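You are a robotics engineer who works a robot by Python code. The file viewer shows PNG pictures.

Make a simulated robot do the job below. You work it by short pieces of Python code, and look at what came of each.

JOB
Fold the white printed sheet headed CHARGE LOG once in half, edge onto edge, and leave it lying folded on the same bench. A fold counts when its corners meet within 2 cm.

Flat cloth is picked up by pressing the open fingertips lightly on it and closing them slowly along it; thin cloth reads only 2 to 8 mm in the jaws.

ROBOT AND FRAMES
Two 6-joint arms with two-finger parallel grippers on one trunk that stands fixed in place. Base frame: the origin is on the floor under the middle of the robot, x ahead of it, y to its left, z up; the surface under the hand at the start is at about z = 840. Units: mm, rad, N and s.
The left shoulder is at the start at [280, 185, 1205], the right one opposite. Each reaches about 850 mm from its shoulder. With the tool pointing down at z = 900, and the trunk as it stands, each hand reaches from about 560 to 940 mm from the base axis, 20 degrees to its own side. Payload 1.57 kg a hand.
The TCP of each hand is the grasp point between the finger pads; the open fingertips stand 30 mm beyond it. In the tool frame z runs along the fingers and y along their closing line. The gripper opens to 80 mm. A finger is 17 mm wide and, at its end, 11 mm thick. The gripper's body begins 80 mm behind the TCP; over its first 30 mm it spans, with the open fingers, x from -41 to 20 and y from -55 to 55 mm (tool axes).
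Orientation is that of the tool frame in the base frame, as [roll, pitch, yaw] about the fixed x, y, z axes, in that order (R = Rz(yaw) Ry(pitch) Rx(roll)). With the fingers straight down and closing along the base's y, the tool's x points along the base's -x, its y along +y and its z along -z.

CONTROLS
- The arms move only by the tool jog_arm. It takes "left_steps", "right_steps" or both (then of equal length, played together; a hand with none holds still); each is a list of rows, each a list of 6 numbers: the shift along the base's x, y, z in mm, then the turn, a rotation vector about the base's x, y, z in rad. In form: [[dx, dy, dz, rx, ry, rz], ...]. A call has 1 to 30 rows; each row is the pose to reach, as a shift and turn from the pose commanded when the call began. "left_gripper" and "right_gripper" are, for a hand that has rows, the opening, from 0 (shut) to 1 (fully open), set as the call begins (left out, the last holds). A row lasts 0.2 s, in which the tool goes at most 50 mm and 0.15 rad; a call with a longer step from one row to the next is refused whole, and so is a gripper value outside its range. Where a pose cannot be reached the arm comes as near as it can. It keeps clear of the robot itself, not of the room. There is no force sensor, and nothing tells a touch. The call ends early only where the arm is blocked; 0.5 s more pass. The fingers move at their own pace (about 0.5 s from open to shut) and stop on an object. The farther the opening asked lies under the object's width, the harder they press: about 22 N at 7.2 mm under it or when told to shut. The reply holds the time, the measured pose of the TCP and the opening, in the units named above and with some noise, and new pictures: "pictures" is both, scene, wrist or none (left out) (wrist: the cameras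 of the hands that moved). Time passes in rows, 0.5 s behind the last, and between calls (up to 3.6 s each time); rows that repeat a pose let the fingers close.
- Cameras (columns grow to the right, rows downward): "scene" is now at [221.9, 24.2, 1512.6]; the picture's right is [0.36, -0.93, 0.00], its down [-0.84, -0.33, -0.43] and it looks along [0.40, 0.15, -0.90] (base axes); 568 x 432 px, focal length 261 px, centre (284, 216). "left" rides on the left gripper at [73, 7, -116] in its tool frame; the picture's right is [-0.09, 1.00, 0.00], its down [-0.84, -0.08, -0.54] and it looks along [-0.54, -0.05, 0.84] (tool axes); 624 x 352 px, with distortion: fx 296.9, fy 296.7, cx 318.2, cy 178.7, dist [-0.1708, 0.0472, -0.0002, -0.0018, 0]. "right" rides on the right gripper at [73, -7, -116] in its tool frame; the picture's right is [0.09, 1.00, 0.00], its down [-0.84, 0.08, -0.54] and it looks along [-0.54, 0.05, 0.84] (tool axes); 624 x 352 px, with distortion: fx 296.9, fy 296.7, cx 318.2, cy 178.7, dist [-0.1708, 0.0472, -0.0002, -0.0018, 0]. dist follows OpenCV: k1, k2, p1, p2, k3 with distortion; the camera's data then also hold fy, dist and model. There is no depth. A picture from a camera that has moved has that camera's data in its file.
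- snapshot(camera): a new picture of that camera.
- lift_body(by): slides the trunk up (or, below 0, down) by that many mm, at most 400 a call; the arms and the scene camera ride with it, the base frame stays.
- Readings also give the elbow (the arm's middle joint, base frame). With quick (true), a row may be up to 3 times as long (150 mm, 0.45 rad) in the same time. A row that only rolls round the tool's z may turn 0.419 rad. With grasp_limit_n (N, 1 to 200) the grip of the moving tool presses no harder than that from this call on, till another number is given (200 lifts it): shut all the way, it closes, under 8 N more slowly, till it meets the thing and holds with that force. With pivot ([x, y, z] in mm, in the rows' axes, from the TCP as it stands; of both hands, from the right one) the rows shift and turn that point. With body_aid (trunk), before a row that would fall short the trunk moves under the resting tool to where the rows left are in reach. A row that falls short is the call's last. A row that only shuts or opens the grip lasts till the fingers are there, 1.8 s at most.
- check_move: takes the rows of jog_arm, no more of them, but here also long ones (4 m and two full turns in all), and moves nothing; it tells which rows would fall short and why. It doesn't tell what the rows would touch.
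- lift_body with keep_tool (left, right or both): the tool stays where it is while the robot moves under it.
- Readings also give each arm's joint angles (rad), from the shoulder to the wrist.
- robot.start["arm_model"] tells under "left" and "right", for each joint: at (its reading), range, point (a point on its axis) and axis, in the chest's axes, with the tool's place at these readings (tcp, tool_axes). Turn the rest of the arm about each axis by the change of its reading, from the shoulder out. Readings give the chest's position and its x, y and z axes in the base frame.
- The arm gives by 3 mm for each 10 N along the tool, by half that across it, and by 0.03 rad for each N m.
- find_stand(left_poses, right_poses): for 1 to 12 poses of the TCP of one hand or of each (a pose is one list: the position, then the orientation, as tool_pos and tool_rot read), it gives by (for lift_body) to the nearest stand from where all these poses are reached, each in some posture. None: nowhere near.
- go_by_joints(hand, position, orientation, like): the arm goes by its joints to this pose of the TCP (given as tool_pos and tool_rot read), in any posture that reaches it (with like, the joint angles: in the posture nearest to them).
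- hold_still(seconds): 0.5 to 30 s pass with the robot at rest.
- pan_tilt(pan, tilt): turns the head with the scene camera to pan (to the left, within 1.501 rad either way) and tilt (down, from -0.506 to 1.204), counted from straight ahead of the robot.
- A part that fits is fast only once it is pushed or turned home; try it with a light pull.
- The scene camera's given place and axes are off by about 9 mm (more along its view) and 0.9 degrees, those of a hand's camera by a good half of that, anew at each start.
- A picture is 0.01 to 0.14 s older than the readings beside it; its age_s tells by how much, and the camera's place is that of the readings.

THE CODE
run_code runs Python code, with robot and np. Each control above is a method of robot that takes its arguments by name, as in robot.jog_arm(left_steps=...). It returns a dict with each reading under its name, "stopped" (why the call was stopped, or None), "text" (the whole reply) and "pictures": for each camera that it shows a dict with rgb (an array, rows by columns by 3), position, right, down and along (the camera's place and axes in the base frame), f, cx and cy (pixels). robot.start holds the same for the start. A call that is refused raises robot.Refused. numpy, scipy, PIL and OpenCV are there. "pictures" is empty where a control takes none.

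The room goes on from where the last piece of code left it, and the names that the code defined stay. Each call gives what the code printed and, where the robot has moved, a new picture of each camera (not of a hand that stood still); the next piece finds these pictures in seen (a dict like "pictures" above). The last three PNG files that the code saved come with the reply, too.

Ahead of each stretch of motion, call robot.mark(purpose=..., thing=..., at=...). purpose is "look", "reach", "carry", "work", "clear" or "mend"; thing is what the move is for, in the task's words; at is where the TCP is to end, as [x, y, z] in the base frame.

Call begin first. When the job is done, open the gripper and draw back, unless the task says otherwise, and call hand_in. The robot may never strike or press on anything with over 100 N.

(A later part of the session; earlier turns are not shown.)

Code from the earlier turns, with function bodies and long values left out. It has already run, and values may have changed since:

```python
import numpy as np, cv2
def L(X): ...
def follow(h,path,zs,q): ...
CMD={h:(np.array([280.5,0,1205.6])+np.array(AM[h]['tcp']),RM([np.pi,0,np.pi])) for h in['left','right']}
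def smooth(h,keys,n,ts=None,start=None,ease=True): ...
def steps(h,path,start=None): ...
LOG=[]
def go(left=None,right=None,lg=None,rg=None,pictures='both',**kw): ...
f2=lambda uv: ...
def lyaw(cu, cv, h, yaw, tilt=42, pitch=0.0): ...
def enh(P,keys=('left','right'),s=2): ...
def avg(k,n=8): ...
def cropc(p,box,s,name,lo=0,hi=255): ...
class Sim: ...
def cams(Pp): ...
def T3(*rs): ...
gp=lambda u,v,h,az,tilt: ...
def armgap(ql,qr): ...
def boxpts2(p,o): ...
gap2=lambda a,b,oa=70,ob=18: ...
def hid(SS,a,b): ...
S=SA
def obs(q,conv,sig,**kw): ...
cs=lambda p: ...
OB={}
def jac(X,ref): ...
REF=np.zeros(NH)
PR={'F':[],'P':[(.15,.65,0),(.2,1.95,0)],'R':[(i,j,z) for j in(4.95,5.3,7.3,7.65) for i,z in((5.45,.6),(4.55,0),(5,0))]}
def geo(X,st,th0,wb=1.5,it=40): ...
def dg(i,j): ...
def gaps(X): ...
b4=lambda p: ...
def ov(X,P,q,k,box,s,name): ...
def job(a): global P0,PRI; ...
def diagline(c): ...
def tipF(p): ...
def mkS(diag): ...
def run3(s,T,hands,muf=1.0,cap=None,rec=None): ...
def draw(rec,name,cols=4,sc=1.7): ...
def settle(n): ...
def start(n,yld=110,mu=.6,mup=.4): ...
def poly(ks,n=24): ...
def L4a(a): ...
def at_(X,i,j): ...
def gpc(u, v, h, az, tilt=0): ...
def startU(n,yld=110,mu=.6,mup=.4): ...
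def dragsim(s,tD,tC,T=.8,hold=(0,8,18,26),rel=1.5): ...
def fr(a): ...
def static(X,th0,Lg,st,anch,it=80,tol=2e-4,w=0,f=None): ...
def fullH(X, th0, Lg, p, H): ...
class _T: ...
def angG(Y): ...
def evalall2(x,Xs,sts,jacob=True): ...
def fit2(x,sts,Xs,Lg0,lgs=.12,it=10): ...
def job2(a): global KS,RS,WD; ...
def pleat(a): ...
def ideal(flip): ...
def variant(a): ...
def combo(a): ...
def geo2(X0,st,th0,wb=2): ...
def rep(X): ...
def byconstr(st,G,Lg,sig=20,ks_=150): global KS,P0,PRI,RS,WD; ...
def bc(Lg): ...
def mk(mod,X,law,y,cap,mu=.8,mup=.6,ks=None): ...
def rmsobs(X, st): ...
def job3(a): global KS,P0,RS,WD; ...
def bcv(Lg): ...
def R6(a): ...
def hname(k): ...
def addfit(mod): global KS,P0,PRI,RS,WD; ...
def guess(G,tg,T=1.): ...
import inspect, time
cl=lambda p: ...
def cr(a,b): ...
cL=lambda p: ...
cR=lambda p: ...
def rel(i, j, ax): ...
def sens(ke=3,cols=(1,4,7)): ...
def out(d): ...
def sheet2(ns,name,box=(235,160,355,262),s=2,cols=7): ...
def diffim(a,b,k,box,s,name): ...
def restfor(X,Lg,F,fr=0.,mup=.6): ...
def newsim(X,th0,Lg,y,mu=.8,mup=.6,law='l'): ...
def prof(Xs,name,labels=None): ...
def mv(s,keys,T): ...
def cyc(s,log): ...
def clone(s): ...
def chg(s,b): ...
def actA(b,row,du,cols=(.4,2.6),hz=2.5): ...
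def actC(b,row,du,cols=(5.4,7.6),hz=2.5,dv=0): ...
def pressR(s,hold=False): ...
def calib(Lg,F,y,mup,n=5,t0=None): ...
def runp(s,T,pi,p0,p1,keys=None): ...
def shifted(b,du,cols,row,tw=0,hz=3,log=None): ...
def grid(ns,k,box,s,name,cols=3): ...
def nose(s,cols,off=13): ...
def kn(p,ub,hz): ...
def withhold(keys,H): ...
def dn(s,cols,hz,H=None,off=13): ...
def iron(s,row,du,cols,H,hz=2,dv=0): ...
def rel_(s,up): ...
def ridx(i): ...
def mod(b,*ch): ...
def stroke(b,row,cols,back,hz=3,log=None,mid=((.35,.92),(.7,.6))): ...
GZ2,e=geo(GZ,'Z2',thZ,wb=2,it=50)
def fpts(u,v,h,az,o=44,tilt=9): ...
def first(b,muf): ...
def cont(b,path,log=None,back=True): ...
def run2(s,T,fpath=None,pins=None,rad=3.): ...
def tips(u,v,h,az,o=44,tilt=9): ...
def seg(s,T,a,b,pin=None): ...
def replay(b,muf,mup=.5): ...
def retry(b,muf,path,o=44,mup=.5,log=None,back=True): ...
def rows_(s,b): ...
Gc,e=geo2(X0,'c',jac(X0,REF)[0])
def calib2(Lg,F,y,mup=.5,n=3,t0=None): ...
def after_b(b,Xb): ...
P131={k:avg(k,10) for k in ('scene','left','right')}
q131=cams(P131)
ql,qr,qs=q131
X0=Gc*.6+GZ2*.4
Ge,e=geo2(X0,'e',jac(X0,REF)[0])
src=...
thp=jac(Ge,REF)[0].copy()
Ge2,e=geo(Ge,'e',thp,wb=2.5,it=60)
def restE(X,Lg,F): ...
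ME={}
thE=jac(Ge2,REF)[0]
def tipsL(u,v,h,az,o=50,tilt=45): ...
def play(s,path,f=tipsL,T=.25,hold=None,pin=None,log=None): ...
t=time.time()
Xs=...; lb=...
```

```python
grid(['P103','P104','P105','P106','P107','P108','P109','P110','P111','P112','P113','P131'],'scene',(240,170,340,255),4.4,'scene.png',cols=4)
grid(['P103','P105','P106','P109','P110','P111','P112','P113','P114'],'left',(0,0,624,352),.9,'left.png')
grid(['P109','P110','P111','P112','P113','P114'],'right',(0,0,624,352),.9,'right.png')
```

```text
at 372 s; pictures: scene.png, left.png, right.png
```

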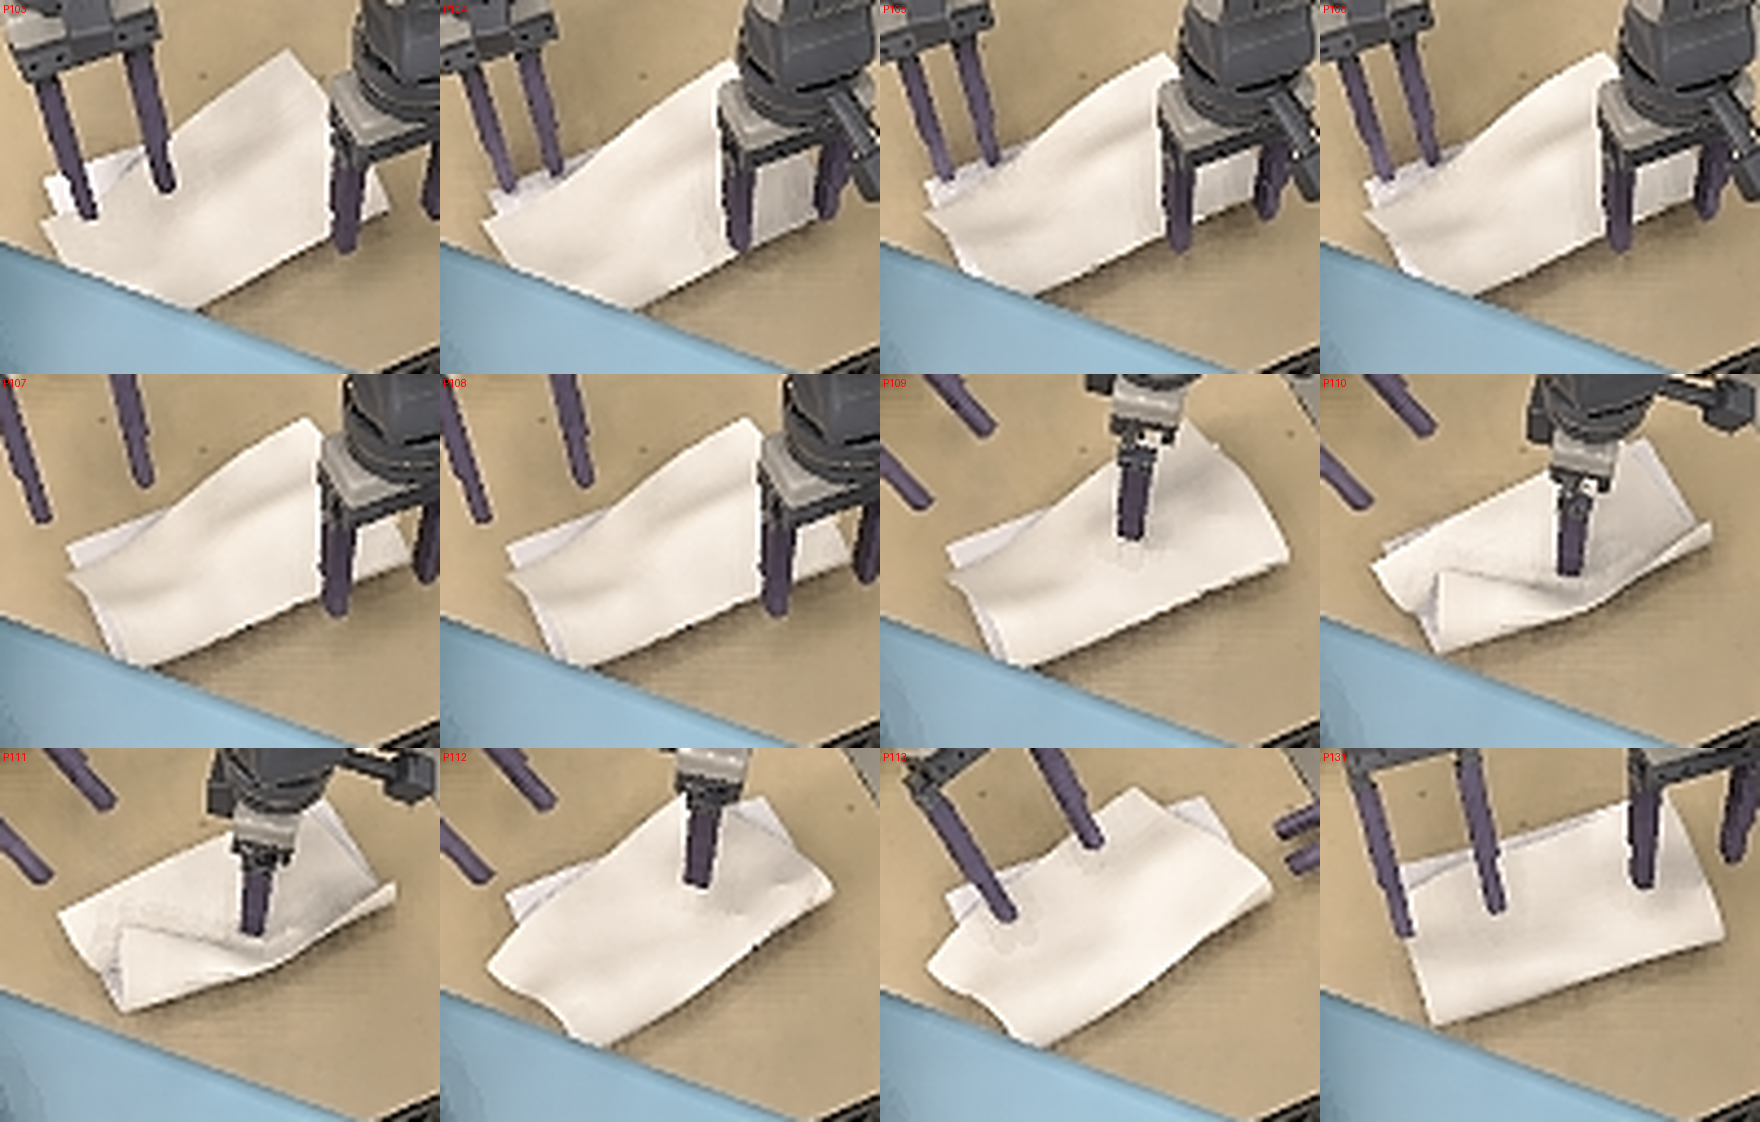

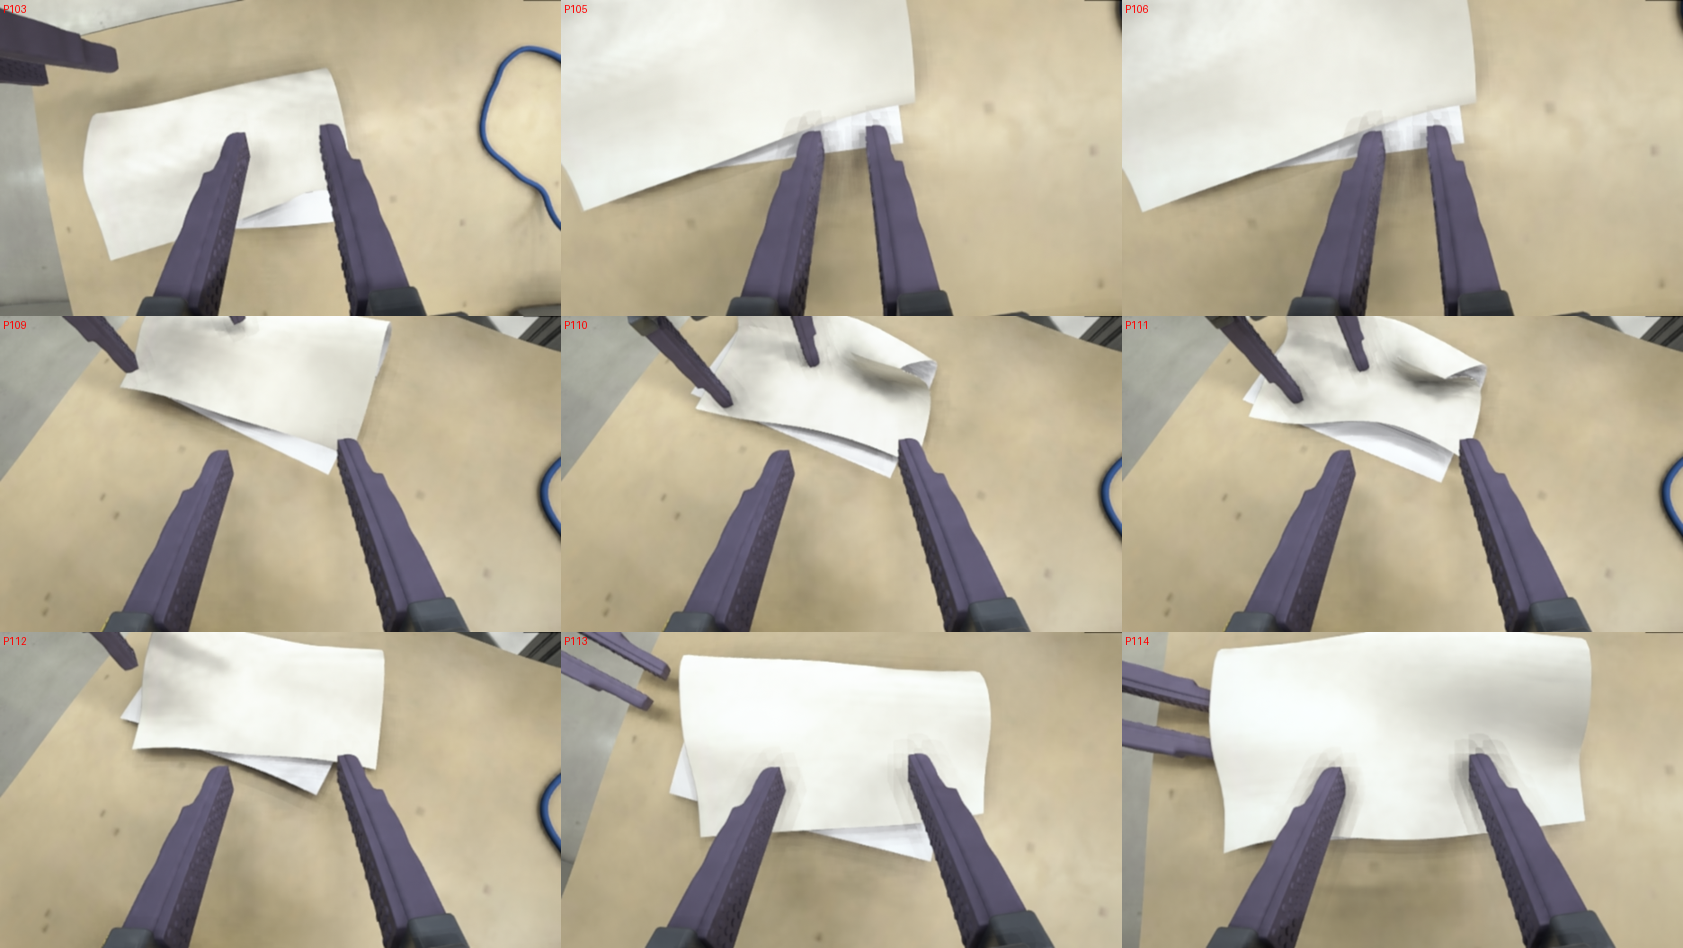

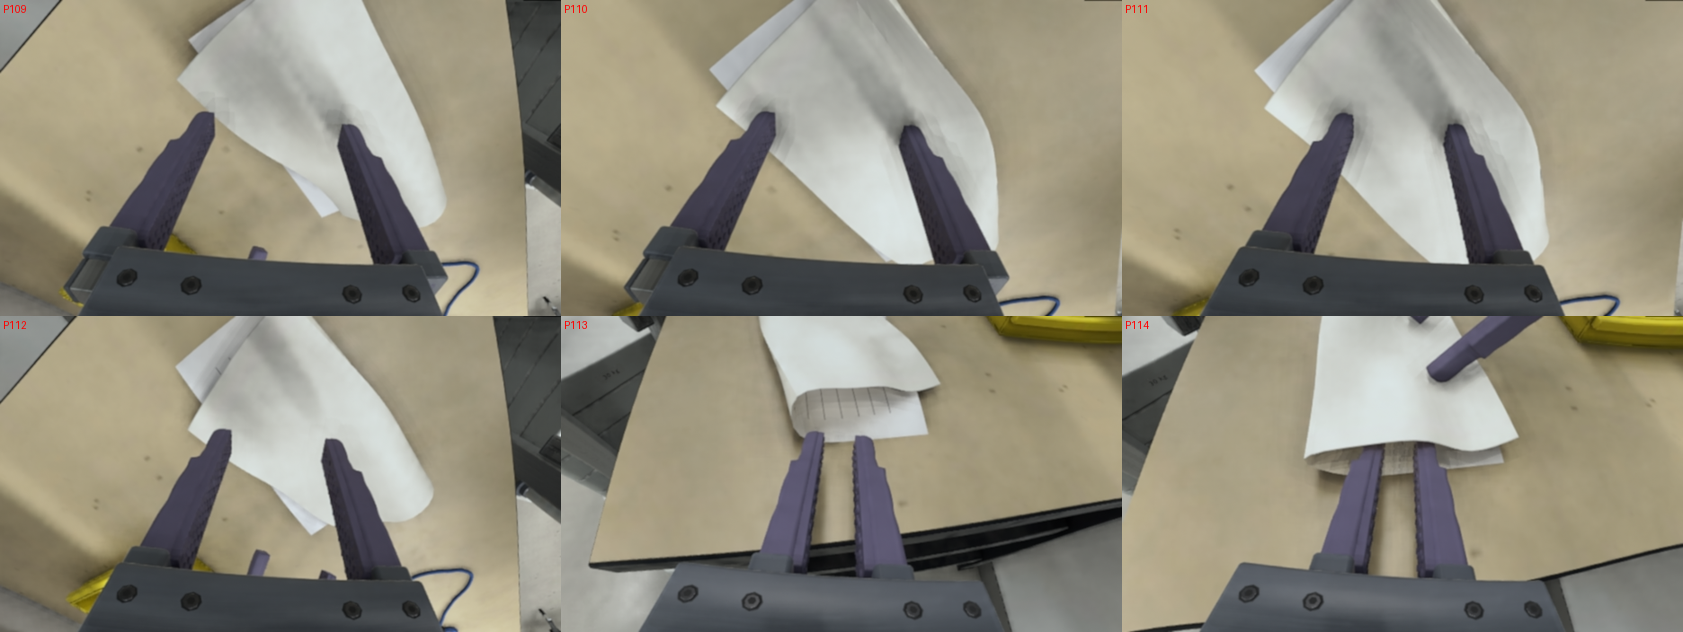

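```python
Sim.side=3
MF={}
for (Lg,y),yy in (((85,40),45),((85,62),62),((110,45),48)):
    s=clone(ME[Lg,y]);s.yld=np.radians(yy);s.cap=np.radians(105);MF[Lg,yy]=s
def fstroke(b,path,muf=1.1,log=None,f=tipsL,back=None):
    s=clone(b);s.muf=muf;pi=np.array([9*2+7,9*3+7]);p0=s.X[pi].copy();p1=p0.copy();p1[:,2]=0
    run2(s,.15,None,lambda x:(pi,p0+(p1-p0)*x));play(s,path,f=f,pin=(pi,p1),log=log);s.Xe=s.X.copy();s.te=s.prev.copy()
    u,v,h,az,o=path[-1][:5];ex=path[-1][5:]
    play(s,back or [path[-1],(u-22,v,h+14,az,o,*ex),(u-45,v,h+35,az,o,*ex),(u-50,v,85,az,o,*ex)],f=f,pin=(pi,p1),T=.2);run2(s,.4)
    if log is not None: log.append(s.X.copy())
    return s
def rmean(th): return [np.degrees(th[ridx(i)])[[0,2,5,7]].round().astype(int).tolist() for i in range(3,8)]
t=time.time()
FP={'A':[(-62,-35,48,-6,78),(-48,-36,36,-6,78),(-15,-39,36,-6,78),(10,-42,30,-6,78),(22,-43,22,-6,78)],
    'B':[(-68,-35,30,-6,78),(-50,-36,26,-6,78),(-25,-39,30,-6,78),(-3,-41,27,-6,78),(8,-42,16,-6,78)]}
for nm,path in FP.items():
  for key in MF:
    log=[];s=fstroke(MF[key],path,log=log);print(nm,key,gaps(s.Xe),'|',gaps(s.X),round(time.time()-t));print('     ',rmean(s.te));print('     ',rows_(s,MF[key]))
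    if key==(85,45): prof(log,nm+'.png')
```

```text
A (85, 45) D-A [31.  6. -0.] 32  C-B [47.  7.  7.] 48 hmax 28 | D-A [-8.  4.  0.] 9  C-B [5. 8. 9.] 13 hmax 49 10
      [[4, 3, 6, 12], [104, 115, 122, 122], [76, 76, 62, 37], [11, -22, -24, 12], [2, 26, 44, 23]]
       r4 [52, 49, 48, 45, 41, 39, 35, 29] r6 [-22, -26, -22, -11, 0, 0, 0, 0]
A (85, 62) D-A [15. 14. -0.] 21  C-B [43. 14. 12.] 47 hmax 33 | D-A [-27.   6.   0.] 27  C-B [-11.  13.  29.] 34 hmax 53 20
      [[8, 4, 0, 3], [70, 84, 109, 119], [97, 99, 83, 51], [35, 7, -21, 11], [-13, 4, 38, 19]]
       r4 [1, 0, 1, 1, 4, 8, 11, 10]
A (110, 48) D-A [30.  7. -0.] 31  C-B [47.  8.  8.] 49 hmax 29 | D-A [-15.   2.   1.] 16  C-B [-5.  7. 11.] 14 hmax 53 34
      [[4, 3, 7, 15], [101, 112, 119, 117], [78, 79, 65, 40], [10, -24, -27, 10], [3, 27, 45, 23]]
       r4 [43, 40, 41, 39, 35, 33, 28, 21] r6 [-23, -27, -24, -13, 0, 0, 0, 0]
B (85, 45) D-A [39.  3. -1.] 39  C-B [50.  6. 16.] 53 hmax 24 | D-A [4. 3. 0.] 5  C-B [13.  6. -1.] 15 hmax 46 44
      [[3, 3, 1, 5], [125, 138, 145, 138], [79, 74, 55, 27], [-25, -48, -33, 7], [0, 23, 42, 23]]
       r4 [72, 70, 72, 69, 65, 62, 55, 46] r6 [-59, -59, -48, -34, -14, -2, 0, 0]
B (85, 62) D-A [40.  4. -1.] 40  C-B [51.  7. 17.] 55 hmax 25 | D-A [-5.  1.  1.] 5  C-B [ 4.  6. 10.] 12 hmax 50 53
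      [[3, 3, 2, 10], [123, 139, 145, 134], [73, 70, 50, 24], [-14, -42, -31, 6], [-4, 18, 41, 22]]
       r4 [53, 52, 56, 54, 48, 45, 37, 26] r6 [-30, -33, -24, -10, 0, 0, 0, 0]
B (110, 48) D-A [32.  7. -0.] 33  C-B [49.  9. 16.] 53 hmax 27 | D-A [-8.  6. -0.] 10  C-B [ 8.  9. -1.] 12 hmax 50 68
      [[3, 3, 1, 3], [109, 125, 140, 135], [93, 91, 65, 32], [-22, -49, -38, 4], [-4, 18, 45, 26]]
       r4 [51, 51, 54, 54, 53, 54, 49, 40] r6 [-57, -58, -49, -36, -17, -5, -5, 0]
at 372 s; pictures: A.png, B.png
```

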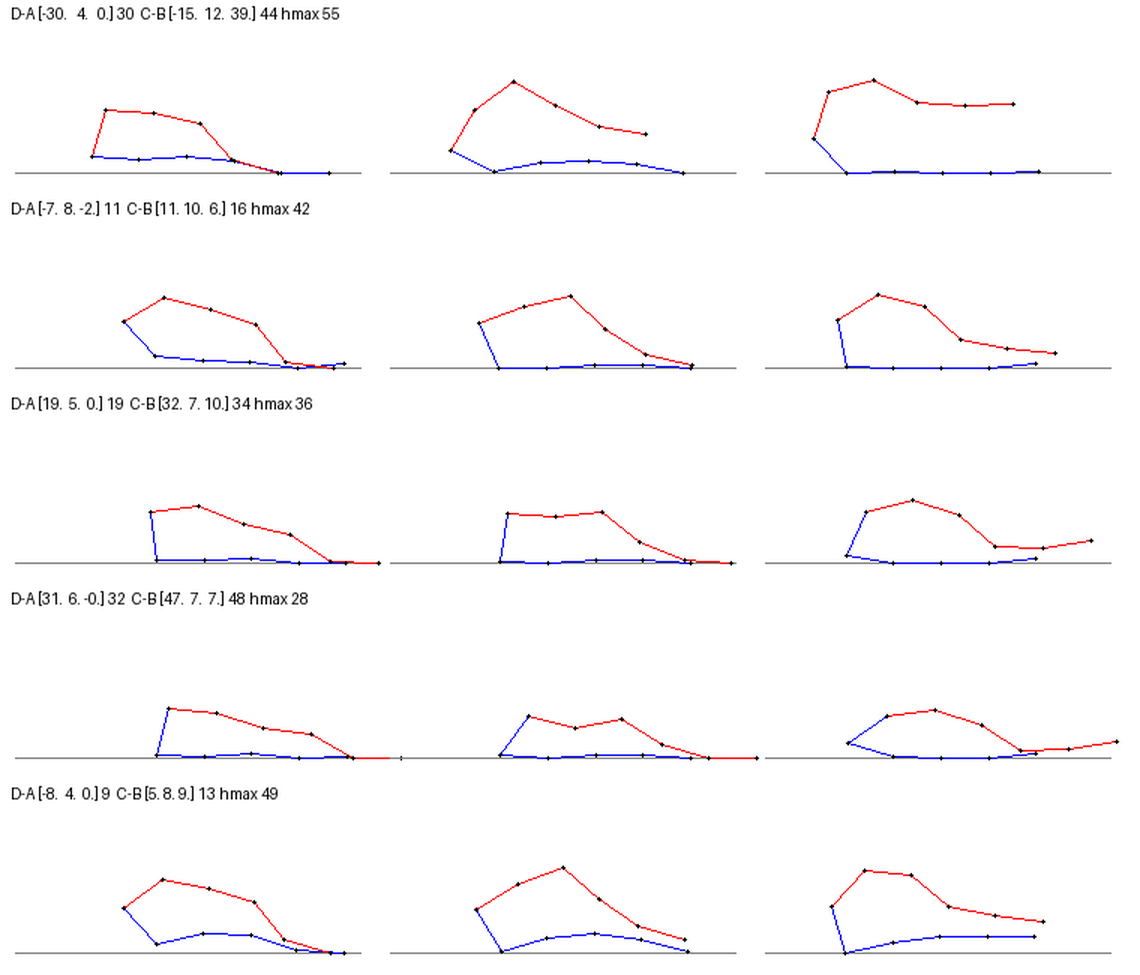

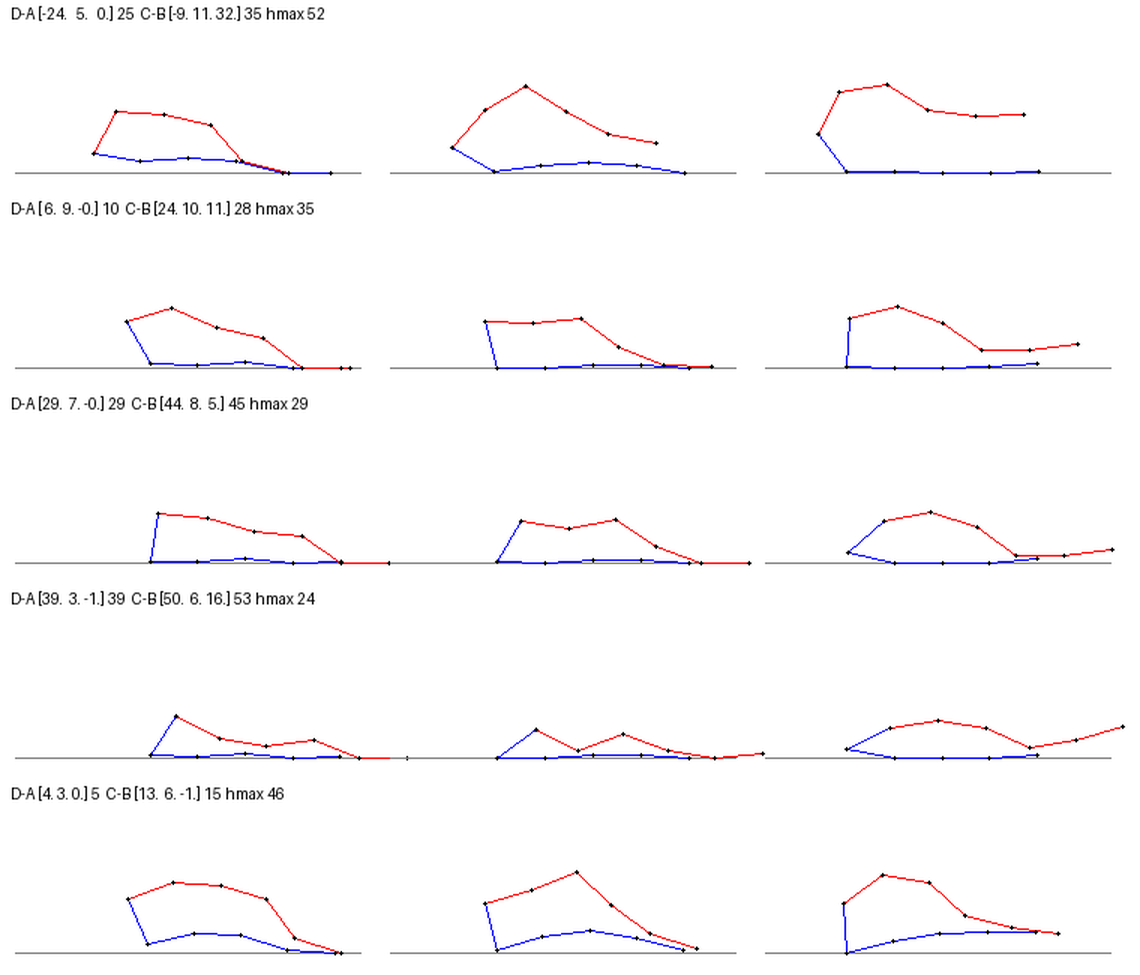

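```python
Tp,Rp=gp(18,-144.5,8.5,-96,60)
HP=np.array([L(Tp+Rp@np.array([5.5,sg*15.5,z])) for sg in(-1,1) for z in(27,20,13,6)]);print(np.round(HP))
def fstroke2(b,path,muf=1.1,log=None,back=None):
    s=clone(b);s.muf=muf;pi=np.array([9*2+7,9*3+7]);p0=s.X[pi].copy();p1=p0.copy();p1[:,2]=0
    run2(s,.15,None,lambda x:(pi,p0+(p1-p0)*x));play(s,path,pin=(pi,p1),log=log,hold=HP);s.Xe=s.X.copy();s.te=s.prev.copy()
    u,v,h,az,o=path[-1][:5];ex=path[-1][5:]
    play(s,[path[-1],(u-20,v,h+14,az,o,*ex),(u-38,v,h+35,az,o,*ex),(u-42,v,85,az,o,*ex)],pin=(pi,p1),T=.2,hold=HP);run2(s,.4);return s
t=time.time()
FP={'C':[(-66,-35,30,-6,78),(-50,-36,27,-6,78),(-25,-39,31,-6,78),(-4,-41,28,-7,78),(5,-42,19,-7,78)],
    'D':[(-66,-22,30,-6,78),(-50,-23,27,-7,78),(-25,-27,31,-8,78),(-3,-31,28,-10,78),(7,-33,19,-11,78)]}
for nm,path in FP.items():
  for key,muf in (((85,45),.7),((85,45),1.3),((85,62),1.0),((110,48),1.0)):
    s=fstroke2(MF[key],path,muf);print(nm,key,muf,gaps(s.Xe),'|',gaps(s.X),round(time.time()-t));print('     ',rmean(s.te)[1:4])
```

```text
[[   3. -137.   15.]
 [   3. -143.   18.]
 [   2. -149.   22.]
 [   1. -155.   25.]
 [  34. -140.   15.]
 [  33. -146.   18.]
 [  33. -152.   22.]
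 [  32. -158.   25.]]
C (85, 45) 0.7 D-A [17. 15. -1.] 23  C-B [47. 17. 14.] 53 hmax 30 | D-A [-15.  10.   0.] 18  C-B [ 8. 14. 10.] 19 hmax 49 10
      [[74, 91, 125, 126], [104, 105, 79, 41], [11, -36, -40, 6]]
C (85, 45) 1.3 D-A [38.  2. -1.] 38  C-B [48.  6. 19.] 52 hmax 28 | D-A [ 4.  3. -0.] 5  C-B [14.  7.  1.] 16 hmax 45 22
      [[120, 133, 141, 131], [79, 76, 57, 30], [-20, -44, -31, 11]]
C (85, 62) 1.0 D-A [38.  3. -0.] 38  C-B [49.  6. 20.] 54 hmax 28 | D-A [-10.   4.   0.] 11  C-B [2. 8. 9.] 12 hmax 50 34
      [[119, 133, 141, 129], [75, 76, 55, 29], [-8, -38, -29, 10]]
C (110, 48) 1.0 D-A [34.  4.  0.] 34  C-B [48.  7. 19.] 52 hmax 27 | D-A [-8.  5.  0.] 9  C-B [ 6.  8. -0.] 10 hmax 51 50
      [[112, 126, 138, 130], [88, 88, 64, 33], [-20, -46, -34, 9]]
D (85, 45) 0.7 D-A [21. 12. -0.] 24  C-B [47. 15. 22.] 54 hmax 31 | D-A [-12.  11.  -0.] 17  C-B [11. 14.  6.] 19 hmax 48 61
      [[83, 98, 131, 127], [100, 101, 80, 43], [6, -37, -42, 4]]
D (85, 45) 1.3 D-A [ 42. -19.  -2.] 46  C-B [-7.  2. 48.] 48 hmax 50 | D-A [ 9. -4.  0.] 10  C-B [ 9.  3. 18.] 21 hmax 45 71
      [[131, 133, 139, 111], [69, 79, 78, 58], [-16, -56, -62, 5]]
D (85, 62) 1.0 D-A [36.  1. -0.] 36  C-B [48.  5. 21.] 53 hmax 27 | D-A [-7.  1.  1.] 8  C-B [ 1.  6. 14.] 15 hmax 50 82
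      [[115, 124, 139, 129], [82, 85, 68, 39], [-8, -36, -33, 7]]
D (110, 48) 1.0 D-A [ 35. -16.  -1.] 39  C-B [-4.  3. 49.] 49 hmax 51 | D-A [-4. -1.  1.] 4  C-B [ 2.  6. 23.] 24 hmax 50 98
      [[118, 118, 116, 89], [85, 102, 110, 71], [-18, -51, -49, 17]]
at 372 s; pictures: none, as the robot has not moved
```

```python
qR=np.array(LOG[-1]['right_joint angles']);qL=np.array(LOG[-1]['left_joint angles'])
kR=[gp(-6,-160,82,-33,24),gp(12,-190,57,-74,47),gp(18,-176,37,-96,60)]
kL=[gp(-22,18,82,-5,46),gp(-56,-16,66,-6,45),gp(-67,-35,36,-6,45)]
pR=smooth('right',kR,17);pL=smooth('left',kL,17)
print(steps('left',pL),steps('right',pR))
fl=follow('left',pL,1274.5,qL);fr_=follow('right',pR,1274.5,qR)
print([round(gap2(a,b_,78,40)) for a,b_ in zip(pL,pR)]);print([round(armgap(a[0],b_[0])) for a,b_ in zip(fl,fr_)],max(a[1] for a in fl+fr_))
print([round(min(L(x)[2] for x in boxpts2(p,20))) for p in pR])
pinR=gp(18,-144.5,5.6,-96,60)
print([round(gap2(gp(*p[:4],45),pinR,78,20)) for p in FP['C']])
```

```text
(np.float64(8.552509378228175), 0.0058748647082344915) (np.float64(11.108602573230764), 0.1370567855482851)
[54, 59, 64, 67, 69, 76, 84, 89, 95, 97, 97, 97, 94, 91, 86, 80, 74]
[200, 197, 195, 196, 201, 208, 219, 232, 246, 260, 273, 281, 286, 288, 290, 290, 289] 3.494714823744817e-11
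[82, 82, 81, 80, 79, 78, 76, 72, 67, 61, 56, 51, 46, 41, 36, 32, 28]
[67, 56, 48, 42, 40]
at 372 s; pictures: none, as the robot has not moved
```

```python
robot.mark(purpose='reach',thing='white CHARGE LOG sheet: lower half at the open right end, and back of the fold',at=pR[-1][0].round(1).tolist())
r=go(left=pL,right=pR,lg=0.975,rg=0.26,pictures=None)
P132={k:avg(k,10) for k in ('scene','left','right')}
q132=cams(P132);enh(P132)
cropc(P132['scene'],(240,170,340,255),10,'scene.png')
```

```text
t 376.3 stopped None chest [279.8, -0.7, 1272.8]
left tip [-73.79 -35.52  34.8 ] err [-0.83 -1.32 -1.21] rot err mrad [ 8.92 -0.29  0.87] open 77.6 q [-0.017, 1.253, 0.0, 1.812, 0.613, 0.846, 0.077]
right tip [  19.69 -171.71   37.52] err [ 0.93 -1.62  0.6 ] rot err mrad [-3.52 -2.96 -3.31] open 20.7 q [-0.082, 1.648, 0.0, 0.834, 0.826, 1.459, 0.546]
at 376 s; pictures: scene, right, left, left.png, right.png, scene.png
```

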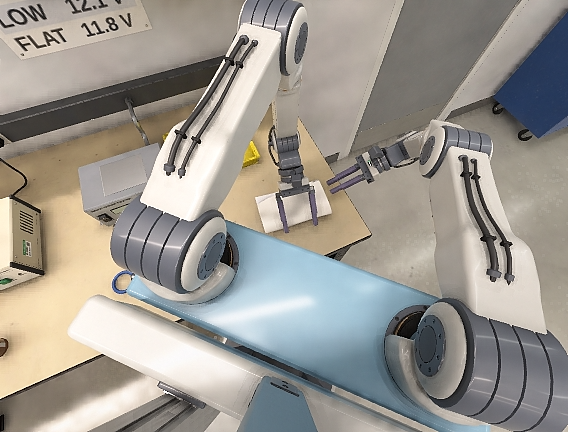

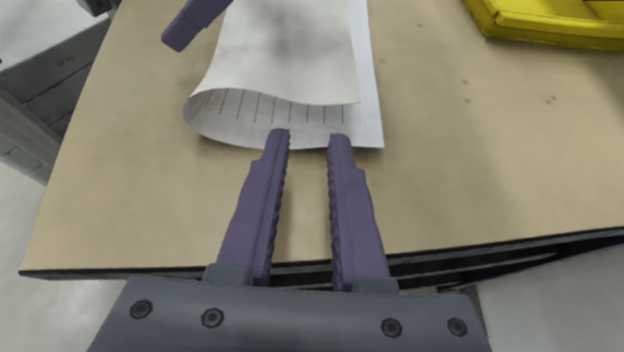

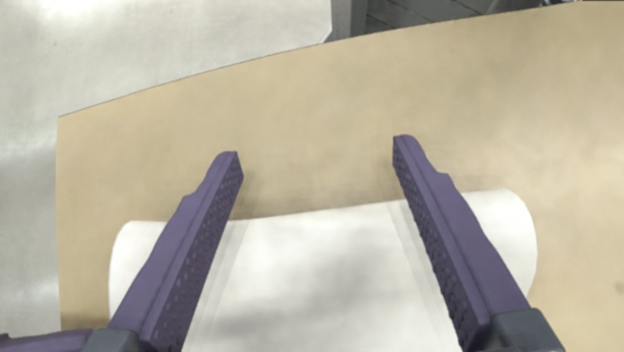

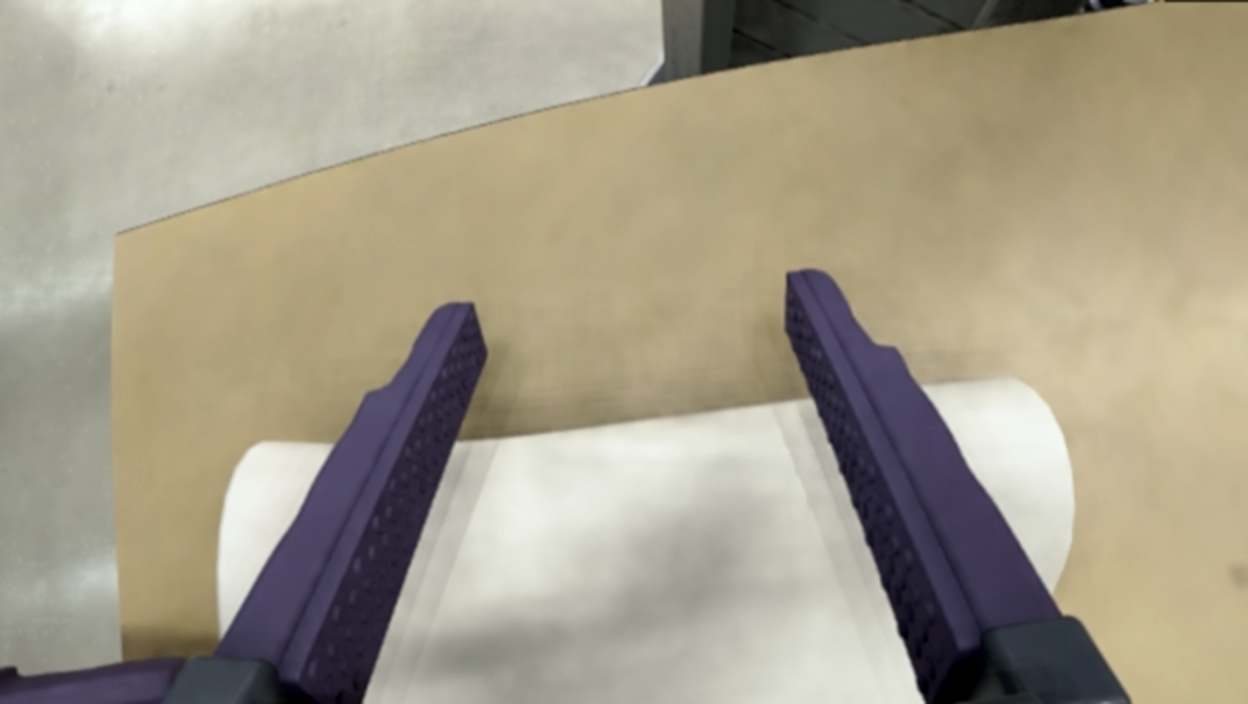

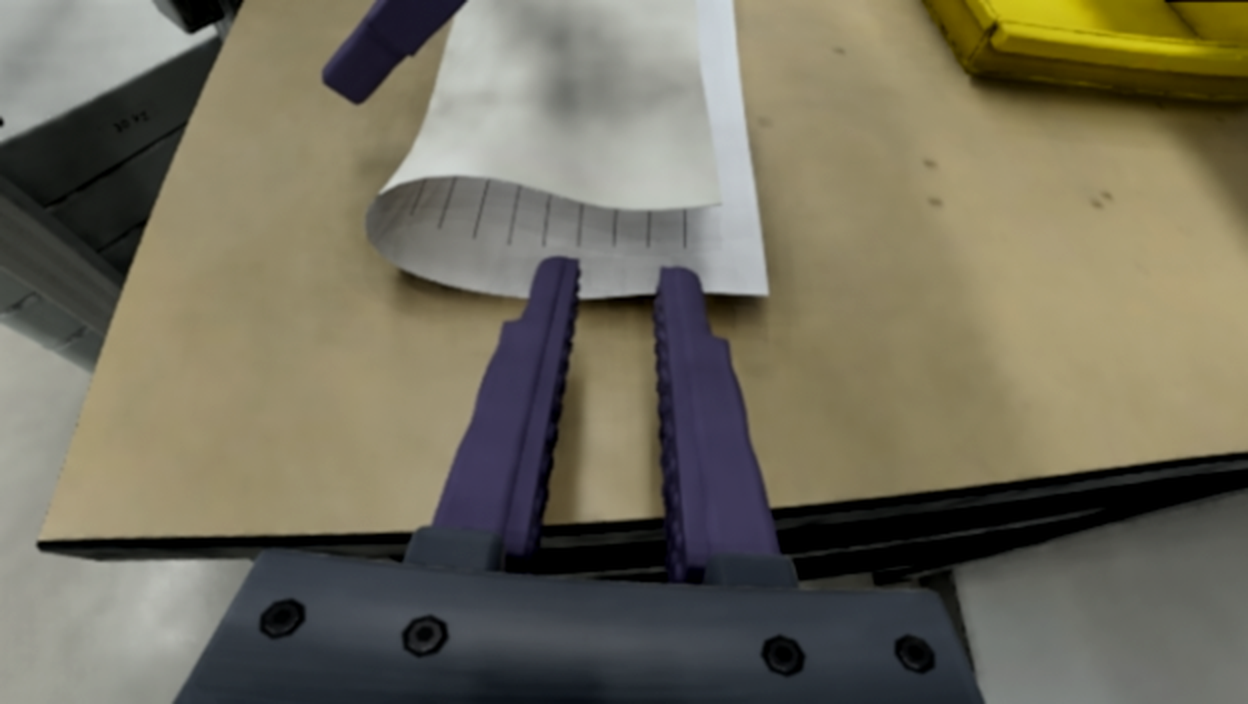

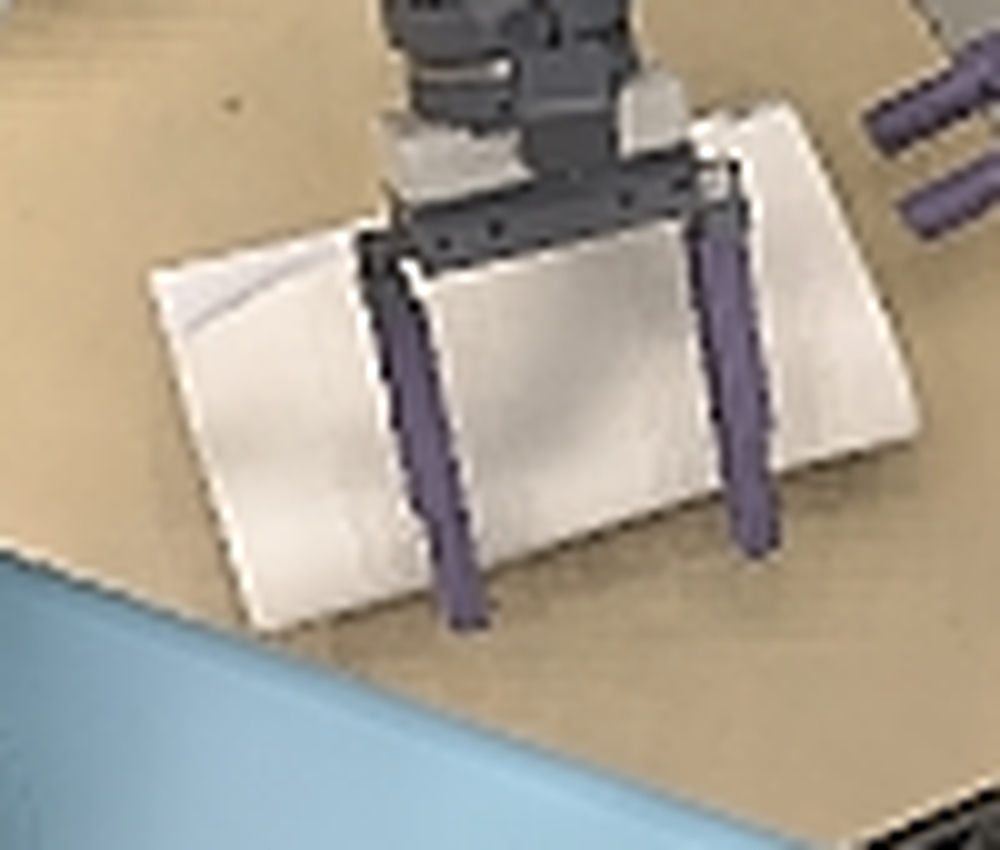

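```python
import inspect
print({h:(np.round(L(CMD[h][0]),1)) for h in CMD})
```

```text
{'left': array([-51.9, -36.6,  57.2]), 'right': array([  15.9, -195.9,   52. ])}
at 376 s; pictures: none, as the robot has not moved
```

```python
P133={k:avg(k,10) for k in('left','right','scene')}
enh(P133);cropc(P133['scene'],(240,170,340,255),10,'scene.png')
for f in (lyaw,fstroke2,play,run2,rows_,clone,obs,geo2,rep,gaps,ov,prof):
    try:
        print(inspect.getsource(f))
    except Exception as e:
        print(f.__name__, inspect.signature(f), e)
print(FP['C'])
```

```text
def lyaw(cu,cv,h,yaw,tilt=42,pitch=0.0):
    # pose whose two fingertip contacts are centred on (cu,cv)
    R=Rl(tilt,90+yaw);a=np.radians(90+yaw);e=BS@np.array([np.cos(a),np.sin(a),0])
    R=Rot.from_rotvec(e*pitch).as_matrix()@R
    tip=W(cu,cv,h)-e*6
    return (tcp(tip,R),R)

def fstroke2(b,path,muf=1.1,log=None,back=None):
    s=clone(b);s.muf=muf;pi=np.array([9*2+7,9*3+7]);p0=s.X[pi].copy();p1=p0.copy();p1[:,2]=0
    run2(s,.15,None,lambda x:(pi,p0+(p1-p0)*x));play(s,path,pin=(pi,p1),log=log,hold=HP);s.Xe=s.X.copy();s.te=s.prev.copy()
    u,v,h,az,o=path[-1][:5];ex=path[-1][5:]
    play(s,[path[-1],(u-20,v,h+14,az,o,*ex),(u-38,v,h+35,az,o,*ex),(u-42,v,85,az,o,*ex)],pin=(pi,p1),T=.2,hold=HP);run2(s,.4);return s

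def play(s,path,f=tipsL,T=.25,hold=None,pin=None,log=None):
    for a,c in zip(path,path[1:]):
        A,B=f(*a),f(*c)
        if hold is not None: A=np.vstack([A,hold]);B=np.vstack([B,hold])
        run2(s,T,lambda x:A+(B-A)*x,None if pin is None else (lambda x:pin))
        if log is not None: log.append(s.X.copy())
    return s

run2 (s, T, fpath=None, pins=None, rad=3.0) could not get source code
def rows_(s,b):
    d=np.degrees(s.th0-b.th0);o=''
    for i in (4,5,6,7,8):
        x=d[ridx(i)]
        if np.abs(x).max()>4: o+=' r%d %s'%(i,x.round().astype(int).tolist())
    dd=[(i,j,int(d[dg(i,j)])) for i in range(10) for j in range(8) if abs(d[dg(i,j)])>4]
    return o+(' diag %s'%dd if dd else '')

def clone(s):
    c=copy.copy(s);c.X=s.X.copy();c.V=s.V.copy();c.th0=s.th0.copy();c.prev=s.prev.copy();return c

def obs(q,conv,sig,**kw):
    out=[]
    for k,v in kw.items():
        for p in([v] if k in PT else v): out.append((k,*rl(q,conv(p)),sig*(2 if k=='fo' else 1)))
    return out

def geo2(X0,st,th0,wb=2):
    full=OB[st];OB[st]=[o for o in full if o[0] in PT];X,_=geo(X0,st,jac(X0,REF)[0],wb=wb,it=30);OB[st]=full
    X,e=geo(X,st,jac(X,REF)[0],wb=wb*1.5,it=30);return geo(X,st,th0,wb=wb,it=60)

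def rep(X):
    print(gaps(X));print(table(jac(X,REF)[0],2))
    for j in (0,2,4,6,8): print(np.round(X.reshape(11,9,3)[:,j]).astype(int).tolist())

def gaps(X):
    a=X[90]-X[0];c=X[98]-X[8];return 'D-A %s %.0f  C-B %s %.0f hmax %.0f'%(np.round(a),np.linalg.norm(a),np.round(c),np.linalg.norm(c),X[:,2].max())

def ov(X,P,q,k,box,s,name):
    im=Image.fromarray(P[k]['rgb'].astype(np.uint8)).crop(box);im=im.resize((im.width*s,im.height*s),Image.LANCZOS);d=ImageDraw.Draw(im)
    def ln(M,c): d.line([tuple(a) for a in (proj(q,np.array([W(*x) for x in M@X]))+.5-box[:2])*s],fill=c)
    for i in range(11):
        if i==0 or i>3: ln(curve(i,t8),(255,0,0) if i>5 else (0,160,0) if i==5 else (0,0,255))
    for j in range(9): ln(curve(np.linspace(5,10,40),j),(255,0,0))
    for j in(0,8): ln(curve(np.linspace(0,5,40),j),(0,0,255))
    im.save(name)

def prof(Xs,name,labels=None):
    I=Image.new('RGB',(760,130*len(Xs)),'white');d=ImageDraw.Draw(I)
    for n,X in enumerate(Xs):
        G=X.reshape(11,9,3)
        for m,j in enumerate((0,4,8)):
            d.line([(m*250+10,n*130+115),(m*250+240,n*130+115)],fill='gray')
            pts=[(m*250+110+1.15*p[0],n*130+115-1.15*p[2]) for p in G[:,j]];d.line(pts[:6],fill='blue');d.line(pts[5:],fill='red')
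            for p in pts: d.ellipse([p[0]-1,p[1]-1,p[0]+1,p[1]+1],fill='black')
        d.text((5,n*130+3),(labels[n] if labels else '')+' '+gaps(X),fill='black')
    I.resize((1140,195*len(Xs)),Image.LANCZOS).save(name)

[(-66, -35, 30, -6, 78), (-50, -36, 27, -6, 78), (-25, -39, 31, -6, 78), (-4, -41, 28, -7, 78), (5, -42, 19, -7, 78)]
at 376 s; pictures: left.png, right.png, scene.png
```

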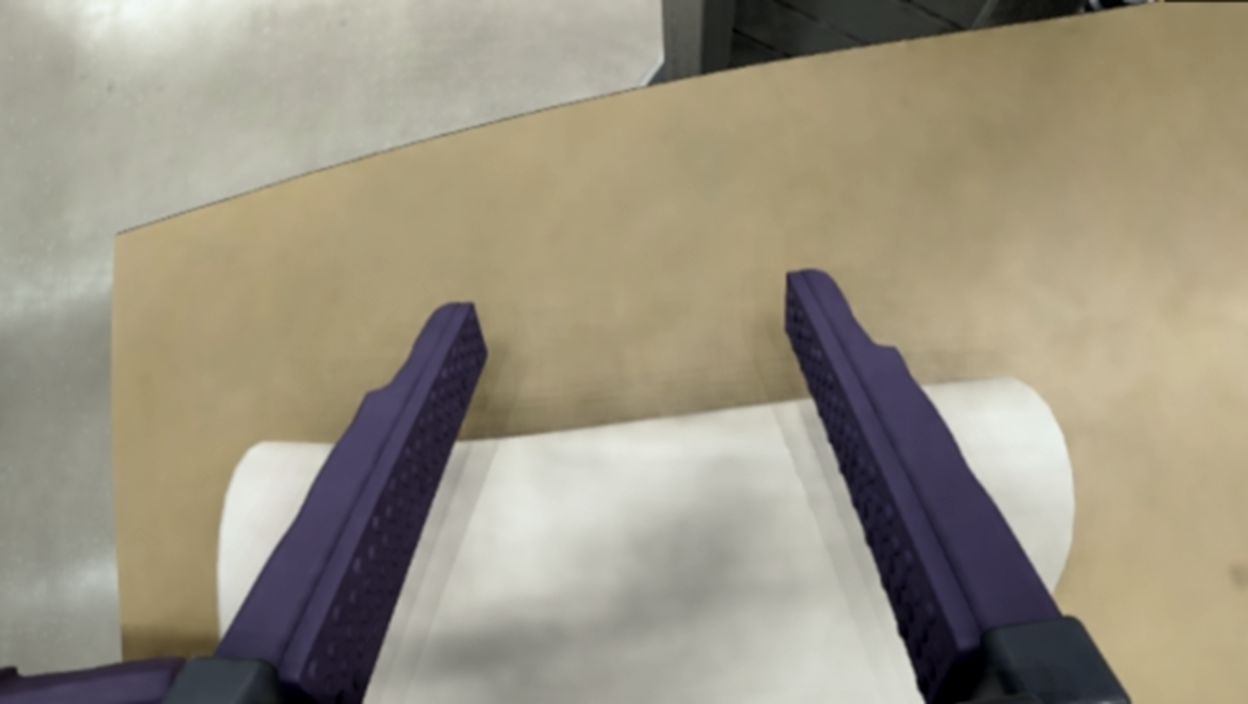

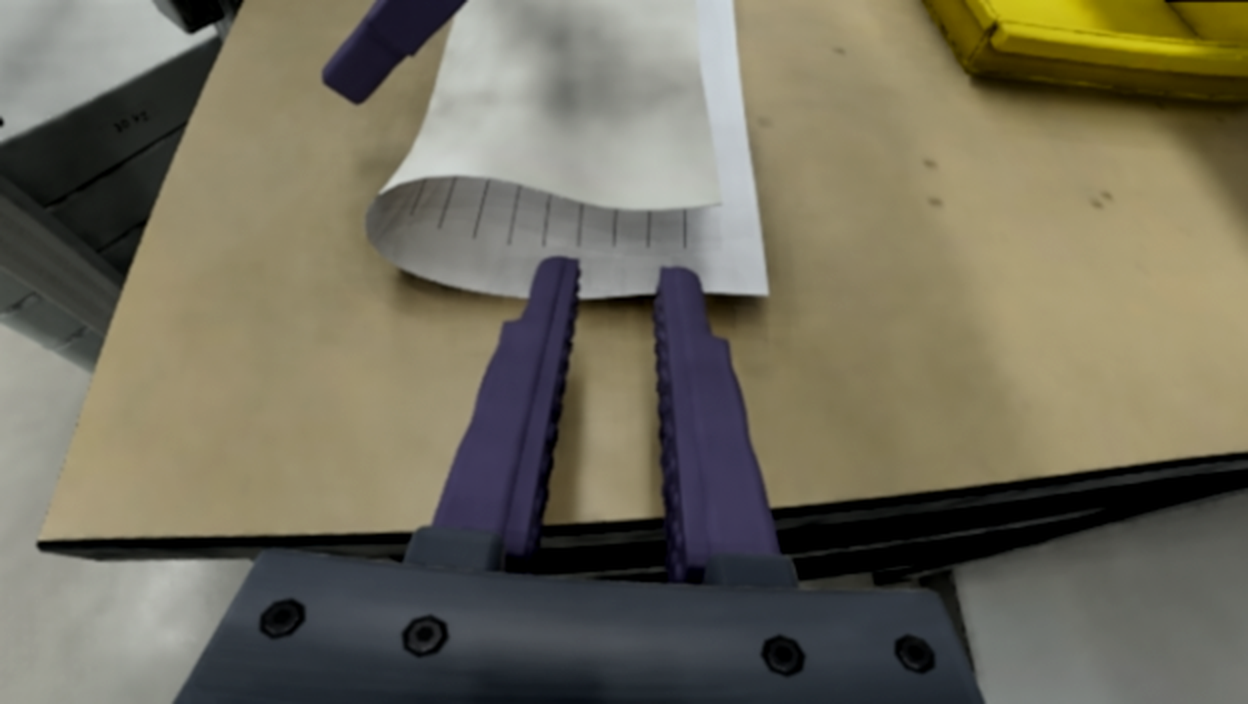

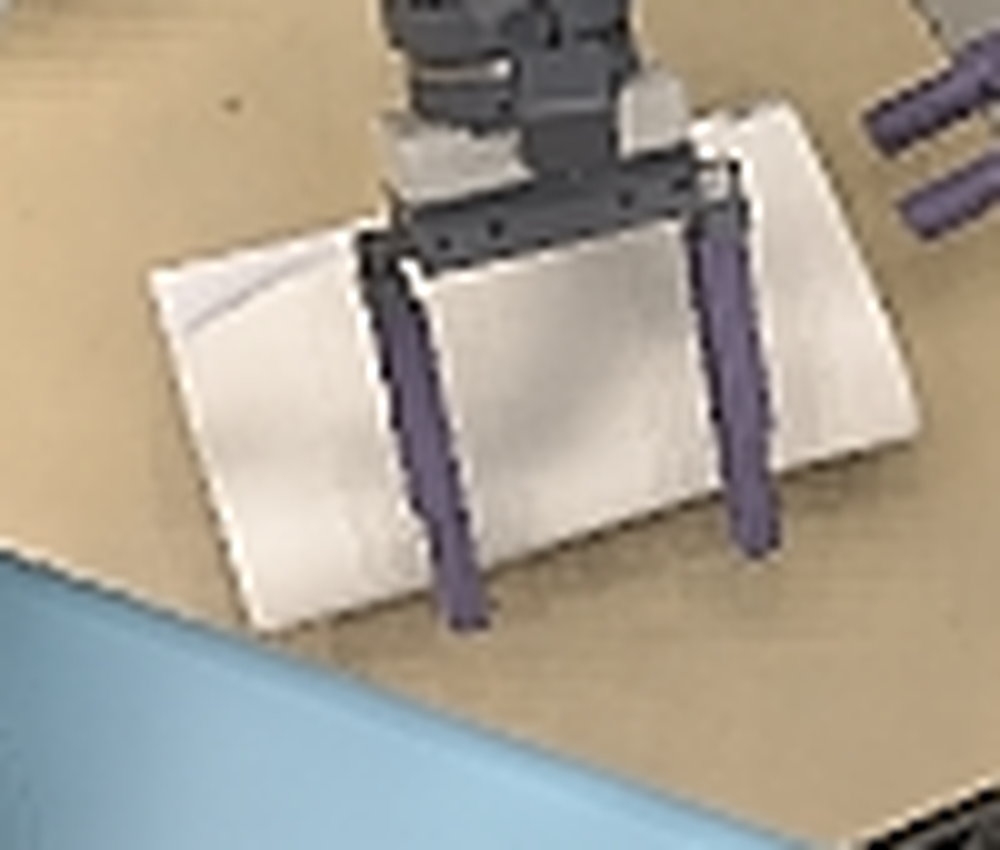

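```python
pinR=gp(18,-144.5,5.6,-96,60)
pr=smooth('right',[gp(18,-160,28,-96,60),gp(18,-149,20,-96,60),pinR],9)
print(steps('right',pr),[round(gap2(CMD['left'],p,78,21)) for p in pr])
for k in FP['C']:
    print(k,round(gap2(gp(k[0],k[1],k[2],k[3],45),pinR,78,21)))
robot.mark(purpose='reach',thing='bottom half of the CHARGE LOG sheet',at=[float(x) for x in pinR[0]])
r=go(right=pr,pictures=None)
P134={k:avg(k,10) for k in('left','right','scene')}
enh(P134);cropc(P134['scene'],(240,170,340,255),10,'scene.png')
```

```text
(np.float64(6.925798267284568), 1.4805599540829038e-16) [75, 72, 70, 67, 65, 65, 66, 68, 71]
(-66, -35, 30, -6, 78) 66
(-50, -36, 27, -6, 78) 55
(-25, -39, 31, -6, 78) 48
(-4, -41, 28, -7, 78) 42
(5, -42, 19, -7, 78) 40
t 378.4 stopped None chest [279.5, -0.8, 1273.0]
left tip [-73.86 -35.48  34.94] err [-0.97 -1.32 -1.01] rot err mrad [ 9.33 -3.35 -0.82] open 77.6 q [-0.019, 1.253, 0.0, 1.812, 0.614, 0.846, 0.077]
right tip [  19.26 -138.75    7.92] err [ 0.66 -0.23  2.3 ] rot err mrad [ 0.62 -1.87  2.28] open 20.7 q [-0.133, 1.698, 0.0, 0.852, 0.871, 1.395, 0.513]
at 379 s; pictures: scene, right, left.png, right.png, scene.png
```

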